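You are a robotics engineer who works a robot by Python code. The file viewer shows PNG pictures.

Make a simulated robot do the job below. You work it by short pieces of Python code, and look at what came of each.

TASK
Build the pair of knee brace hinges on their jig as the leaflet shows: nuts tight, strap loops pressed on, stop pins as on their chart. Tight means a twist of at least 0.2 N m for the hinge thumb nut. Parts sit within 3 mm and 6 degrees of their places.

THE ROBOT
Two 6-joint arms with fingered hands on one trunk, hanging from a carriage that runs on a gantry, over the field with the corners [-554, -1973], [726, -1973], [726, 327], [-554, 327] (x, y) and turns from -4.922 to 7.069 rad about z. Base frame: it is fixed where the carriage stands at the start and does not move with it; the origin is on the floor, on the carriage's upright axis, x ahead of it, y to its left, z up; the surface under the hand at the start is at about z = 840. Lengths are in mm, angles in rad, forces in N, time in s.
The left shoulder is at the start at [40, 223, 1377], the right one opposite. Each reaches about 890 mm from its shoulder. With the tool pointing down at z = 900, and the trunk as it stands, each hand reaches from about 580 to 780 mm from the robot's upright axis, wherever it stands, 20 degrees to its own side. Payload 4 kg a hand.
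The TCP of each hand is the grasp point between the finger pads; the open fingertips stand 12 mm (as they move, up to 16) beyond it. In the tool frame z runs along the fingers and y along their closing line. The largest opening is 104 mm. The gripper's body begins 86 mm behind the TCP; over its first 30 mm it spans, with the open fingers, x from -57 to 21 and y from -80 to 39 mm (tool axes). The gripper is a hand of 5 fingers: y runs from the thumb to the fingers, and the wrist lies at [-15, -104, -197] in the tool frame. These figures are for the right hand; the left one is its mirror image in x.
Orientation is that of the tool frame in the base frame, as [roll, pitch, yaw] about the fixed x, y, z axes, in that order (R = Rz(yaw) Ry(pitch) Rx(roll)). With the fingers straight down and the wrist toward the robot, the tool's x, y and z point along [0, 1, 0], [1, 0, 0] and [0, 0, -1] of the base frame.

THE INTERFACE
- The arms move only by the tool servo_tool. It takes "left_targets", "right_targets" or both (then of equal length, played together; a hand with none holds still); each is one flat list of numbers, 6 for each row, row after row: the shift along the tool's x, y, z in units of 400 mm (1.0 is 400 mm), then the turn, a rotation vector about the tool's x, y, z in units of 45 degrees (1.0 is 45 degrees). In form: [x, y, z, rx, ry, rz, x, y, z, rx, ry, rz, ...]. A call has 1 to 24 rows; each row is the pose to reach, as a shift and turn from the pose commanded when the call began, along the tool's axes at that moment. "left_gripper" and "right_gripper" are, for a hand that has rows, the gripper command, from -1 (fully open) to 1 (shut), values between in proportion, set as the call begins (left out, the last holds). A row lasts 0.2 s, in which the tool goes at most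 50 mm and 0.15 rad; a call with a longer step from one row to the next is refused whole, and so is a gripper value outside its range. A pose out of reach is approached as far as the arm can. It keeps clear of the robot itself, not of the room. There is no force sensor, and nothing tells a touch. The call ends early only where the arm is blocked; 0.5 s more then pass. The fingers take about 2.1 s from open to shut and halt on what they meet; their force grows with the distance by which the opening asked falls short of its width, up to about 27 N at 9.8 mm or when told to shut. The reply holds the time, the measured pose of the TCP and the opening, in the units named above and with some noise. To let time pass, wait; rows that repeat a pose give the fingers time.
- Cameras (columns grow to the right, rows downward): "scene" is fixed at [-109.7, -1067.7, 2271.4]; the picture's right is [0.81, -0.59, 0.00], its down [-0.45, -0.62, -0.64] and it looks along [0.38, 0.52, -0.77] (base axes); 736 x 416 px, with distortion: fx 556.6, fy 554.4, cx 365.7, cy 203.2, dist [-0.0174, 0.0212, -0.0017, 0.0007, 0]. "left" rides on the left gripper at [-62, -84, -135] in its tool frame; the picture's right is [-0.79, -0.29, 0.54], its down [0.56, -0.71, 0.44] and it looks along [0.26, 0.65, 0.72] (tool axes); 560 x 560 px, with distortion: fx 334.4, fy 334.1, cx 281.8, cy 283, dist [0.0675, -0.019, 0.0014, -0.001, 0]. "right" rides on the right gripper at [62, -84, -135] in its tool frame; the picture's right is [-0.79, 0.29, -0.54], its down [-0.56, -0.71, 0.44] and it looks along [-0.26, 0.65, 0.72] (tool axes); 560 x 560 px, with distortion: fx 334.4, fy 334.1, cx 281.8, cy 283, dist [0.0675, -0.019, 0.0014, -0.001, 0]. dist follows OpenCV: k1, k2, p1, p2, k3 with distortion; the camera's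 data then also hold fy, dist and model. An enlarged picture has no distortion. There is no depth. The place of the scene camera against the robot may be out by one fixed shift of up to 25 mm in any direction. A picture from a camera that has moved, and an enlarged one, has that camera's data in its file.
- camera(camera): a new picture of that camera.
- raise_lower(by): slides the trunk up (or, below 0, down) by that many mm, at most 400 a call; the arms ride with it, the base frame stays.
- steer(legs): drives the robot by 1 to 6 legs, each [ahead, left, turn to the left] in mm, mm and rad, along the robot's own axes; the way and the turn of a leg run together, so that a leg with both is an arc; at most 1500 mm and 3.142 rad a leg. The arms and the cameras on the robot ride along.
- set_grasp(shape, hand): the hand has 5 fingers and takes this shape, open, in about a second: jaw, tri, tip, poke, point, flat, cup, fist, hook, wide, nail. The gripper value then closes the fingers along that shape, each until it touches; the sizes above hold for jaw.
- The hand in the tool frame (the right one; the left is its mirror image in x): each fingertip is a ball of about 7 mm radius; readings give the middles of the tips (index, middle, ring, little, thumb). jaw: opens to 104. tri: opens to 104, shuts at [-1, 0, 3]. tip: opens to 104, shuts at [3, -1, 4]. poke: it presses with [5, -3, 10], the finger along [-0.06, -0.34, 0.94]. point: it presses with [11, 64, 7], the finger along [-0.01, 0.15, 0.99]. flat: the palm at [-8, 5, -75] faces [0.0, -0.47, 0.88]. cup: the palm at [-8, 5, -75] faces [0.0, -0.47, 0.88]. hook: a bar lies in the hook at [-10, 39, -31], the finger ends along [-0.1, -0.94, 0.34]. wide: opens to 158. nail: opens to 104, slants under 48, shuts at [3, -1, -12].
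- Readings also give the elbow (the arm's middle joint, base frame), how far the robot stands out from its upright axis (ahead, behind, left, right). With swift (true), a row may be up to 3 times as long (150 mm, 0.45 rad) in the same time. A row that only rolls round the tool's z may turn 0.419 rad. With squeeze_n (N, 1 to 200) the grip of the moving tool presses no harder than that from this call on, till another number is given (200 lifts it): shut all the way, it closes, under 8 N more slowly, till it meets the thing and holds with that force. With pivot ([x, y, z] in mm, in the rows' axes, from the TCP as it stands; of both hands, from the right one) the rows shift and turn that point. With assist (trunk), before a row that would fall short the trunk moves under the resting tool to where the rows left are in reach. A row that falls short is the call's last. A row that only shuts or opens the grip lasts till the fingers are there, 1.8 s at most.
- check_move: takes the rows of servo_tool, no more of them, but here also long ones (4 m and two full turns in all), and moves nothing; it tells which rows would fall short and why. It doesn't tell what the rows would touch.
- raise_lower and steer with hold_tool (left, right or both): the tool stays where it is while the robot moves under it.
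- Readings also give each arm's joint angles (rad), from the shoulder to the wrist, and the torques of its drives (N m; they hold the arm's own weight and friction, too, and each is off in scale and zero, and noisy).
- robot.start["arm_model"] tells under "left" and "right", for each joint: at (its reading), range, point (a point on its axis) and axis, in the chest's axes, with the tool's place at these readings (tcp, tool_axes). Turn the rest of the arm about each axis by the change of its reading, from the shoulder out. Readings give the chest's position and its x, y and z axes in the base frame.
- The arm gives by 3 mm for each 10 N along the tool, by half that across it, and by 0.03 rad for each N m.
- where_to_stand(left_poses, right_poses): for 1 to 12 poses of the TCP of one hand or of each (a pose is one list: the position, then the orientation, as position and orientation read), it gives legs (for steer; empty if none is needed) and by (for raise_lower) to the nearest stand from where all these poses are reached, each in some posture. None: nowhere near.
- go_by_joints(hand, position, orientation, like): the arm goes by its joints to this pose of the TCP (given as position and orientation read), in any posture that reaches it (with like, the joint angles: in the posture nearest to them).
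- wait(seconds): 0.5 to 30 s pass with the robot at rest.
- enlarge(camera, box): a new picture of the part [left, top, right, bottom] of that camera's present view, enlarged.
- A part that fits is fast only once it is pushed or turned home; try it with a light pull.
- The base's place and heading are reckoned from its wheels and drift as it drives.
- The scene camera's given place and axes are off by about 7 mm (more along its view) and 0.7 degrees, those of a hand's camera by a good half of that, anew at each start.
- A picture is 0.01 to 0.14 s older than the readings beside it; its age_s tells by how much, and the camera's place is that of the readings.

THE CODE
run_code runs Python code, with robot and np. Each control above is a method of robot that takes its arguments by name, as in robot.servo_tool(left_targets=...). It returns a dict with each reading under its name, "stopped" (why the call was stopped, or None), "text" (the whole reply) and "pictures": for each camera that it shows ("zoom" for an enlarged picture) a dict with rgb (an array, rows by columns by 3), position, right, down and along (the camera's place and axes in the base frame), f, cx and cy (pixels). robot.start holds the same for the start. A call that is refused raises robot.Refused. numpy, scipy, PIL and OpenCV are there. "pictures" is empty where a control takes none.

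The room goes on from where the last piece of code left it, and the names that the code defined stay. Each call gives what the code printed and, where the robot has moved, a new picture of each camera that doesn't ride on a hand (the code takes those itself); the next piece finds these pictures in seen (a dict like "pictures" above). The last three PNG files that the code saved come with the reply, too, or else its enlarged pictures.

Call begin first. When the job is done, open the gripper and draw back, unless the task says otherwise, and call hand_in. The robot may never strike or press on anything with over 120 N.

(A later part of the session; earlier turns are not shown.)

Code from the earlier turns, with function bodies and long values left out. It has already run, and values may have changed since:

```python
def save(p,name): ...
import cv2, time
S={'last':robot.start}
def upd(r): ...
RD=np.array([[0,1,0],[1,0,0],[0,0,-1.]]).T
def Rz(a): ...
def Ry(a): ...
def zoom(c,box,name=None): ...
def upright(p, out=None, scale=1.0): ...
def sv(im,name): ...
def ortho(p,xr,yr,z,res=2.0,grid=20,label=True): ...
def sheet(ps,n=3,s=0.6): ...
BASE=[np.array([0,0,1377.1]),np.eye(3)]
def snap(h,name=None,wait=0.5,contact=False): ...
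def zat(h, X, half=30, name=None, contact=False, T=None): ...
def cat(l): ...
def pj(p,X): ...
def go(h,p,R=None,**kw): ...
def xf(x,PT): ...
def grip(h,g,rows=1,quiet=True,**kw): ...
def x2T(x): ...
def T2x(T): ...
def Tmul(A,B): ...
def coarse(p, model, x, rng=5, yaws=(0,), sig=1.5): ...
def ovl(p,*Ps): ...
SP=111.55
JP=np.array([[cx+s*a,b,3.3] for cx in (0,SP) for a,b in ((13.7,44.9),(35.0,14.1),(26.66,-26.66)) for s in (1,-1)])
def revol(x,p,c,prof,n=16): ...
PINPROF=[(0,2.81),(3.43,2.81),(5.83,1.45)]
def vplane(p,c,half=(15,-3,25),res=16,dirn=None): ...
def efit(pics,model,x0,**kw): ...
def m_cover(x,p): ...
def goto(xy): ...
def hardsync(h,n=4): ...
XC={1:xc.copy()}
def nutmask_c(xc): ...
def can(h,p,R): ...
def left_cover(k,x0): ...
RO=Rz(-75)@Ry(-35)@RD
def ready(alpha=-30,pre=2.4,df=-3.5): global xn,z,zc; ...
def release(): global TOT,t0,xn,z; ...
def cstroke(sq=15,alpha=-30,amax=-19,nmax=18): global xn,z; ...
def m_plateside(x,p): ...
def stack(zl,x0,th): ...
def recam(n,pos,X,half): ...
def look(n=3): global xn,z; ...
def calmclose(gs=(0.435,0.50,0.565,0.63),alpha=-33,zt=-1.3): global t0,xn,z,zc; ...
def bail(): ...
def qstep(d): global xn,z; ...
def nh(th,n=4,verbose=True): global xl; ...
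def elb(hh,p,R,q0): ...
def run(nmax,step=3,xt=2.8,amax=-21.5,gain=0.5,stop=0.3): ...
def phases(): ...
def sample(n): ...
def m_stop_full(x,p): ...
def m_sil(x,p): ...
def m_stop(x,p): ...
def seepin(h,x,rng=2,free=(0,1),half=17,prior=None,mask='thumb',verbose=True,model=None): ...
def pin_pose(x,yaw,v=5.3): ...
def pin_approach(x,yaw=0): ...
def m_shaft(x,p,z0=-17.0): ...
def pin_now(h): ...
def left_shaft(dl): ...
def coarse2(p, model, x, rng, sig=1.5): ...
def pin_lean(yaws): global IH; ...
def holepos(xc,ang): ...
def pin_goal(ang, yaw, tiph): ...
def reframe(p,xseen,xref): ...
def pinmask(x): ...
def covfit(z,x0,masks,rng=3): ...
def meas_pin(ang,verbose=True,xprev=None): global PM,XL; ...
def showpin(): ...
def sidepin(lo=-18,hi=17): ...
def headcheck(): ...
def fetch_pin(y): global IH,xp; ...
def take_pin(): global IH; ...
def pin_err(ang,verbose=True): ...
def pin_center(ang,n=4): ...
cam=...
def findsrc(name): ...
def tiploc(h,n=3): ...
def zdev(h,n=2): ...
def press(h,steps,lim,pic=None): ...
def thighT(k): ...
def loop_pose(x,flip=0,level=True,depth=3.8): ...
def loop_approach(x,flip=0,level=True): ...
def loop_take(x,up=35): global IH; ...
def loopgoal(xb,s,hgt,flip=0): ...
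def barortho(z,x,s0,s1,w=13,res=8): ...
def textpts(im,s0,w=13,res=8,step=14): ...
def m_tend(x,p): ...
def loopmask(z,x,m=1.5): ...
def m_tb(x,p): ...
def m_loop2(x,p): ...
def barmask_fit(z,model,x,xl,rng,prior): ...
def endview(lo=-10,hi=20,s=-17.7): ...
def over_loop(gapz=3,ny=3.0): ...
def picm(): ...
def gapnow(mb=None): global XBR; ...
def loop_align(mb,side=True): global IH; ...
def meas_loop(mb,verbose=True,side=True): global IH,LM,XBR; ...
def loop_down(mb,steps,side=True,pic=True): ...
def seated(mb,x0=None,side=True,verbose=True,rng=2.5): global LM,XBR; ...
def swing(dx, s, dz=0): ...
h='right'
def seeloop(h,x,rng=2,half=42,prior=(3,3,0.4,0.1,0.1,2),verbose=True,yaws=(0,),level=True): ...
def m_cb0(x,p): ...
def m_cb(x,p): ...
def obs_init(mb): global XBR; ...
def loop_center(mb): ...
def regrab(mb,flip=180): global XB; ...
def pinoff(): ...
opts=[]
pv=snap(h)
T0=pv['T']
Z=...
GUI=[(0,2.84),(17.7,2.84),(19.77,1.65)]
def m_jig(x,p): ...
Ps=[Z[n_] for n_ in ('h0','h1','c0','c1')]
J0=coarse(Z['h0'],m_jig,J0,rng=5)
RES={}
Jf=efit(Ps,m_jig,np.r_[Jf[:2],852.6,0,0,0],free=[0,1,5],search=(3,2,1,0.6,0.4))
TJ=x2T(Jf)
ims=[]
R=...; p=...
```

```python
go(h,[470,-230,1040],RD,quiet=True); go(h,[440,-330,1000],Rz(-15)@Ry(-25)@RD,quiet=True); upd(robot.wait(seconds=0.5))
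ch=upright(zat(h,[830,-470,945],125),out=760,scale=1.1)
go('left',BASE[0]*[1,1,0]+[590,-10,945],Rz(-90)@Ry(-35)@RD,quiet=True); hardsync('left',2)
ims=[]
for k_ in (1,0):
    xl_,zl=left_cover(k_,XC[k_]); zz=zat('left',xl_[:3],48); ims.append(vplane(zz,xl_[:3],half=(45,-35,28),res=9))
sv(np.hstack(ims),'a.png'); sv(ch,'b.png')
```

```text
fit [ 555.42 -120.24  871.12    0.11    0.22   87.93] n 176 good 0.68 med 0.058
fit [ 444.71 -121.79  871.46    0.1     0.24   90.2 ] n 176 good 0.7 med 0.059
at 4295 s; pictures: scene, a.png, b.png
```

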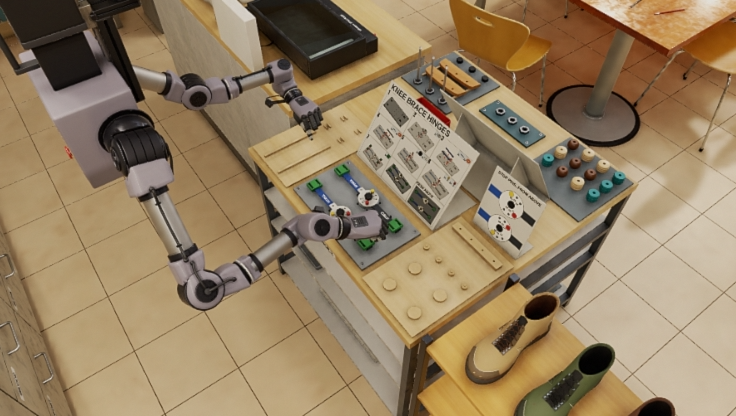

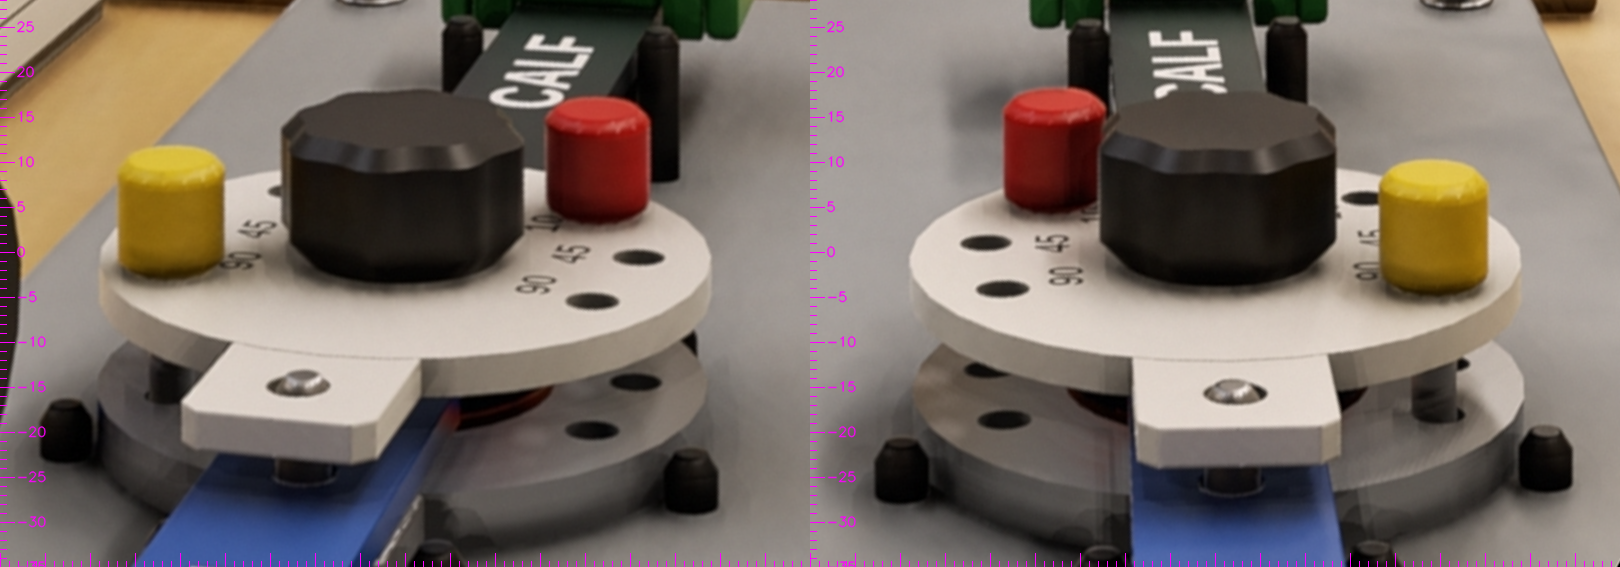

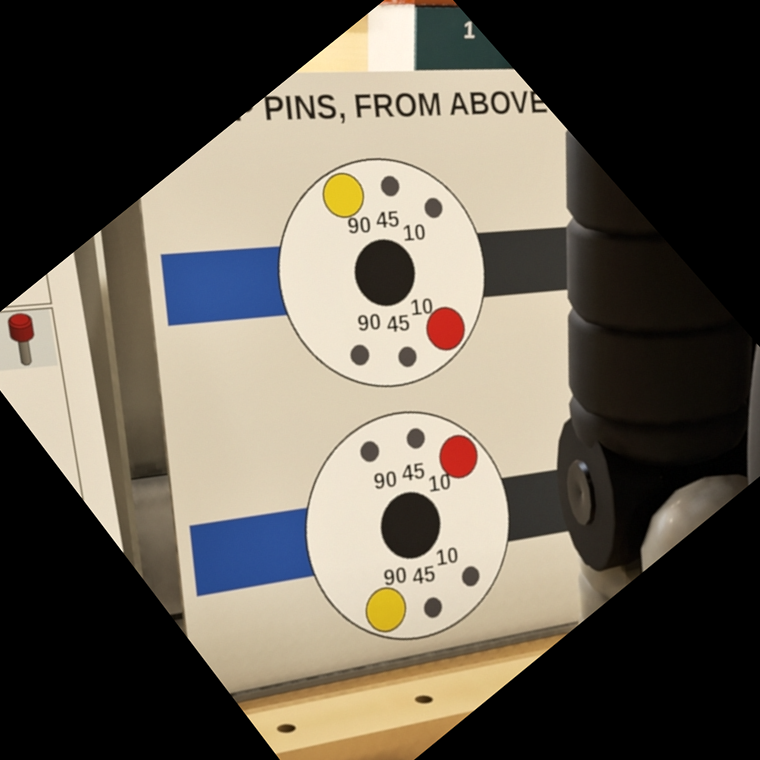

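```python
go('right',BASE[0]*[1,1,0]+[500,-380,1070],RD,quiet=True)
go('left',BASE[0]*[1,1,0]+[500,200,1020],RO,quiet=True); go('left',BASE[0]*[1,1,0]+[500,360,1070],RD,quiet=True)
goto([-230,0])
for hh in ('left','right'):
    upd(robot.set_grasp(shape='jaw',hand=hh)); grip(hh,-1,squeeze_n=200)
upd(robot.wait(seconds=2)); print(S['last']['left_position'],S['last']['right_position'],S['last']['left_width'],S['last']['right_width'])
save(zoom('scene',[240,100,500,300]),'a.png')
sv(np.vstack([robot.start['pictures']['scene']['rgb'],cam('scene')['rgb']]),'b.png')
```

```text
base [-231.2   -0.3 1377.1] -0.28
[268.8, 361.8, 1069.9] [268.0, -378.5, 1071.3] 97.9 98.0
at 4312 s; pictures: scene, a.png, b.png
```

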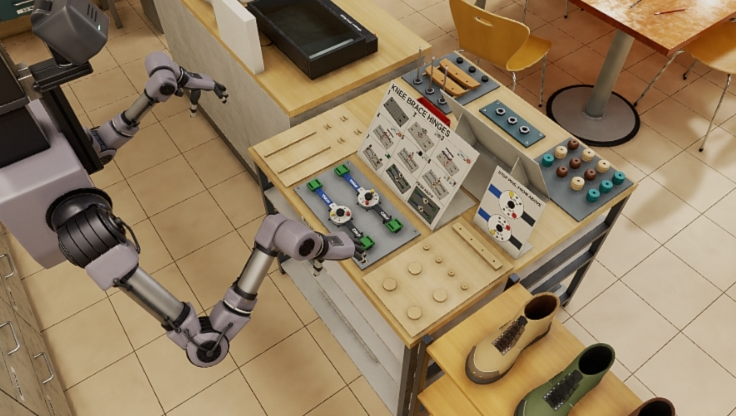

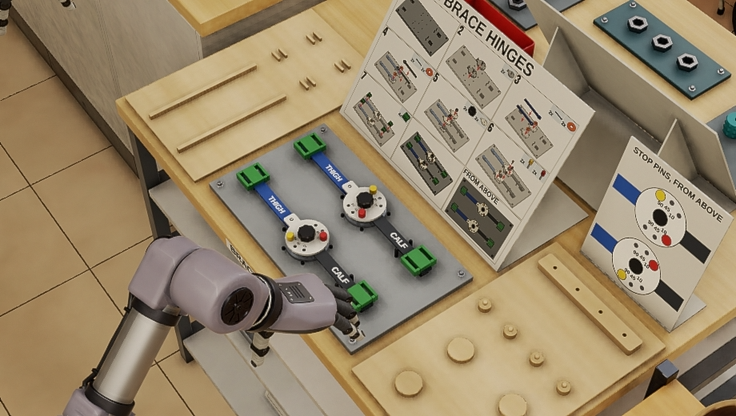

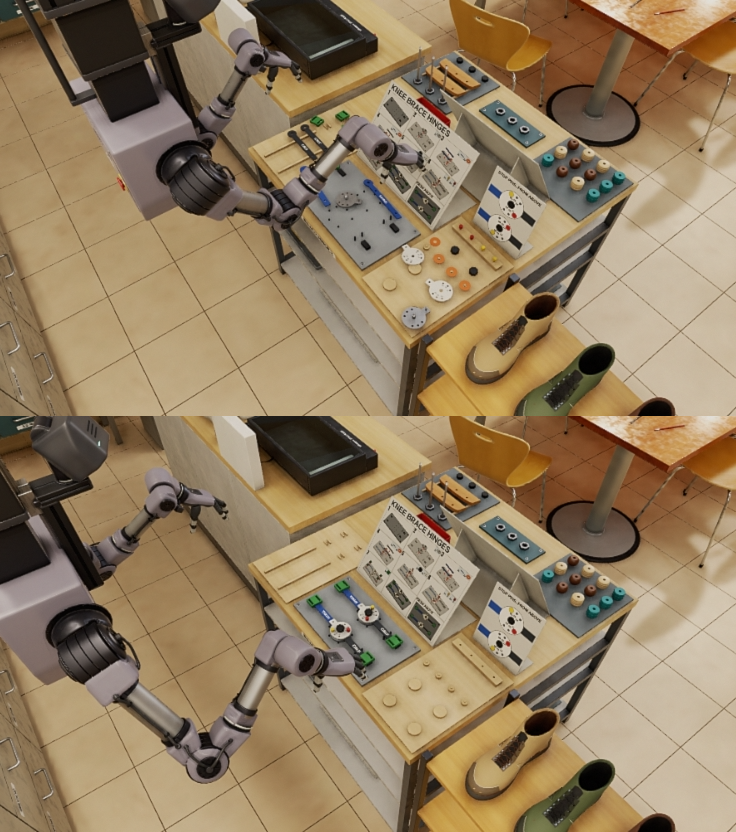

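Request:
hand_in()

```text
Handed in.
```

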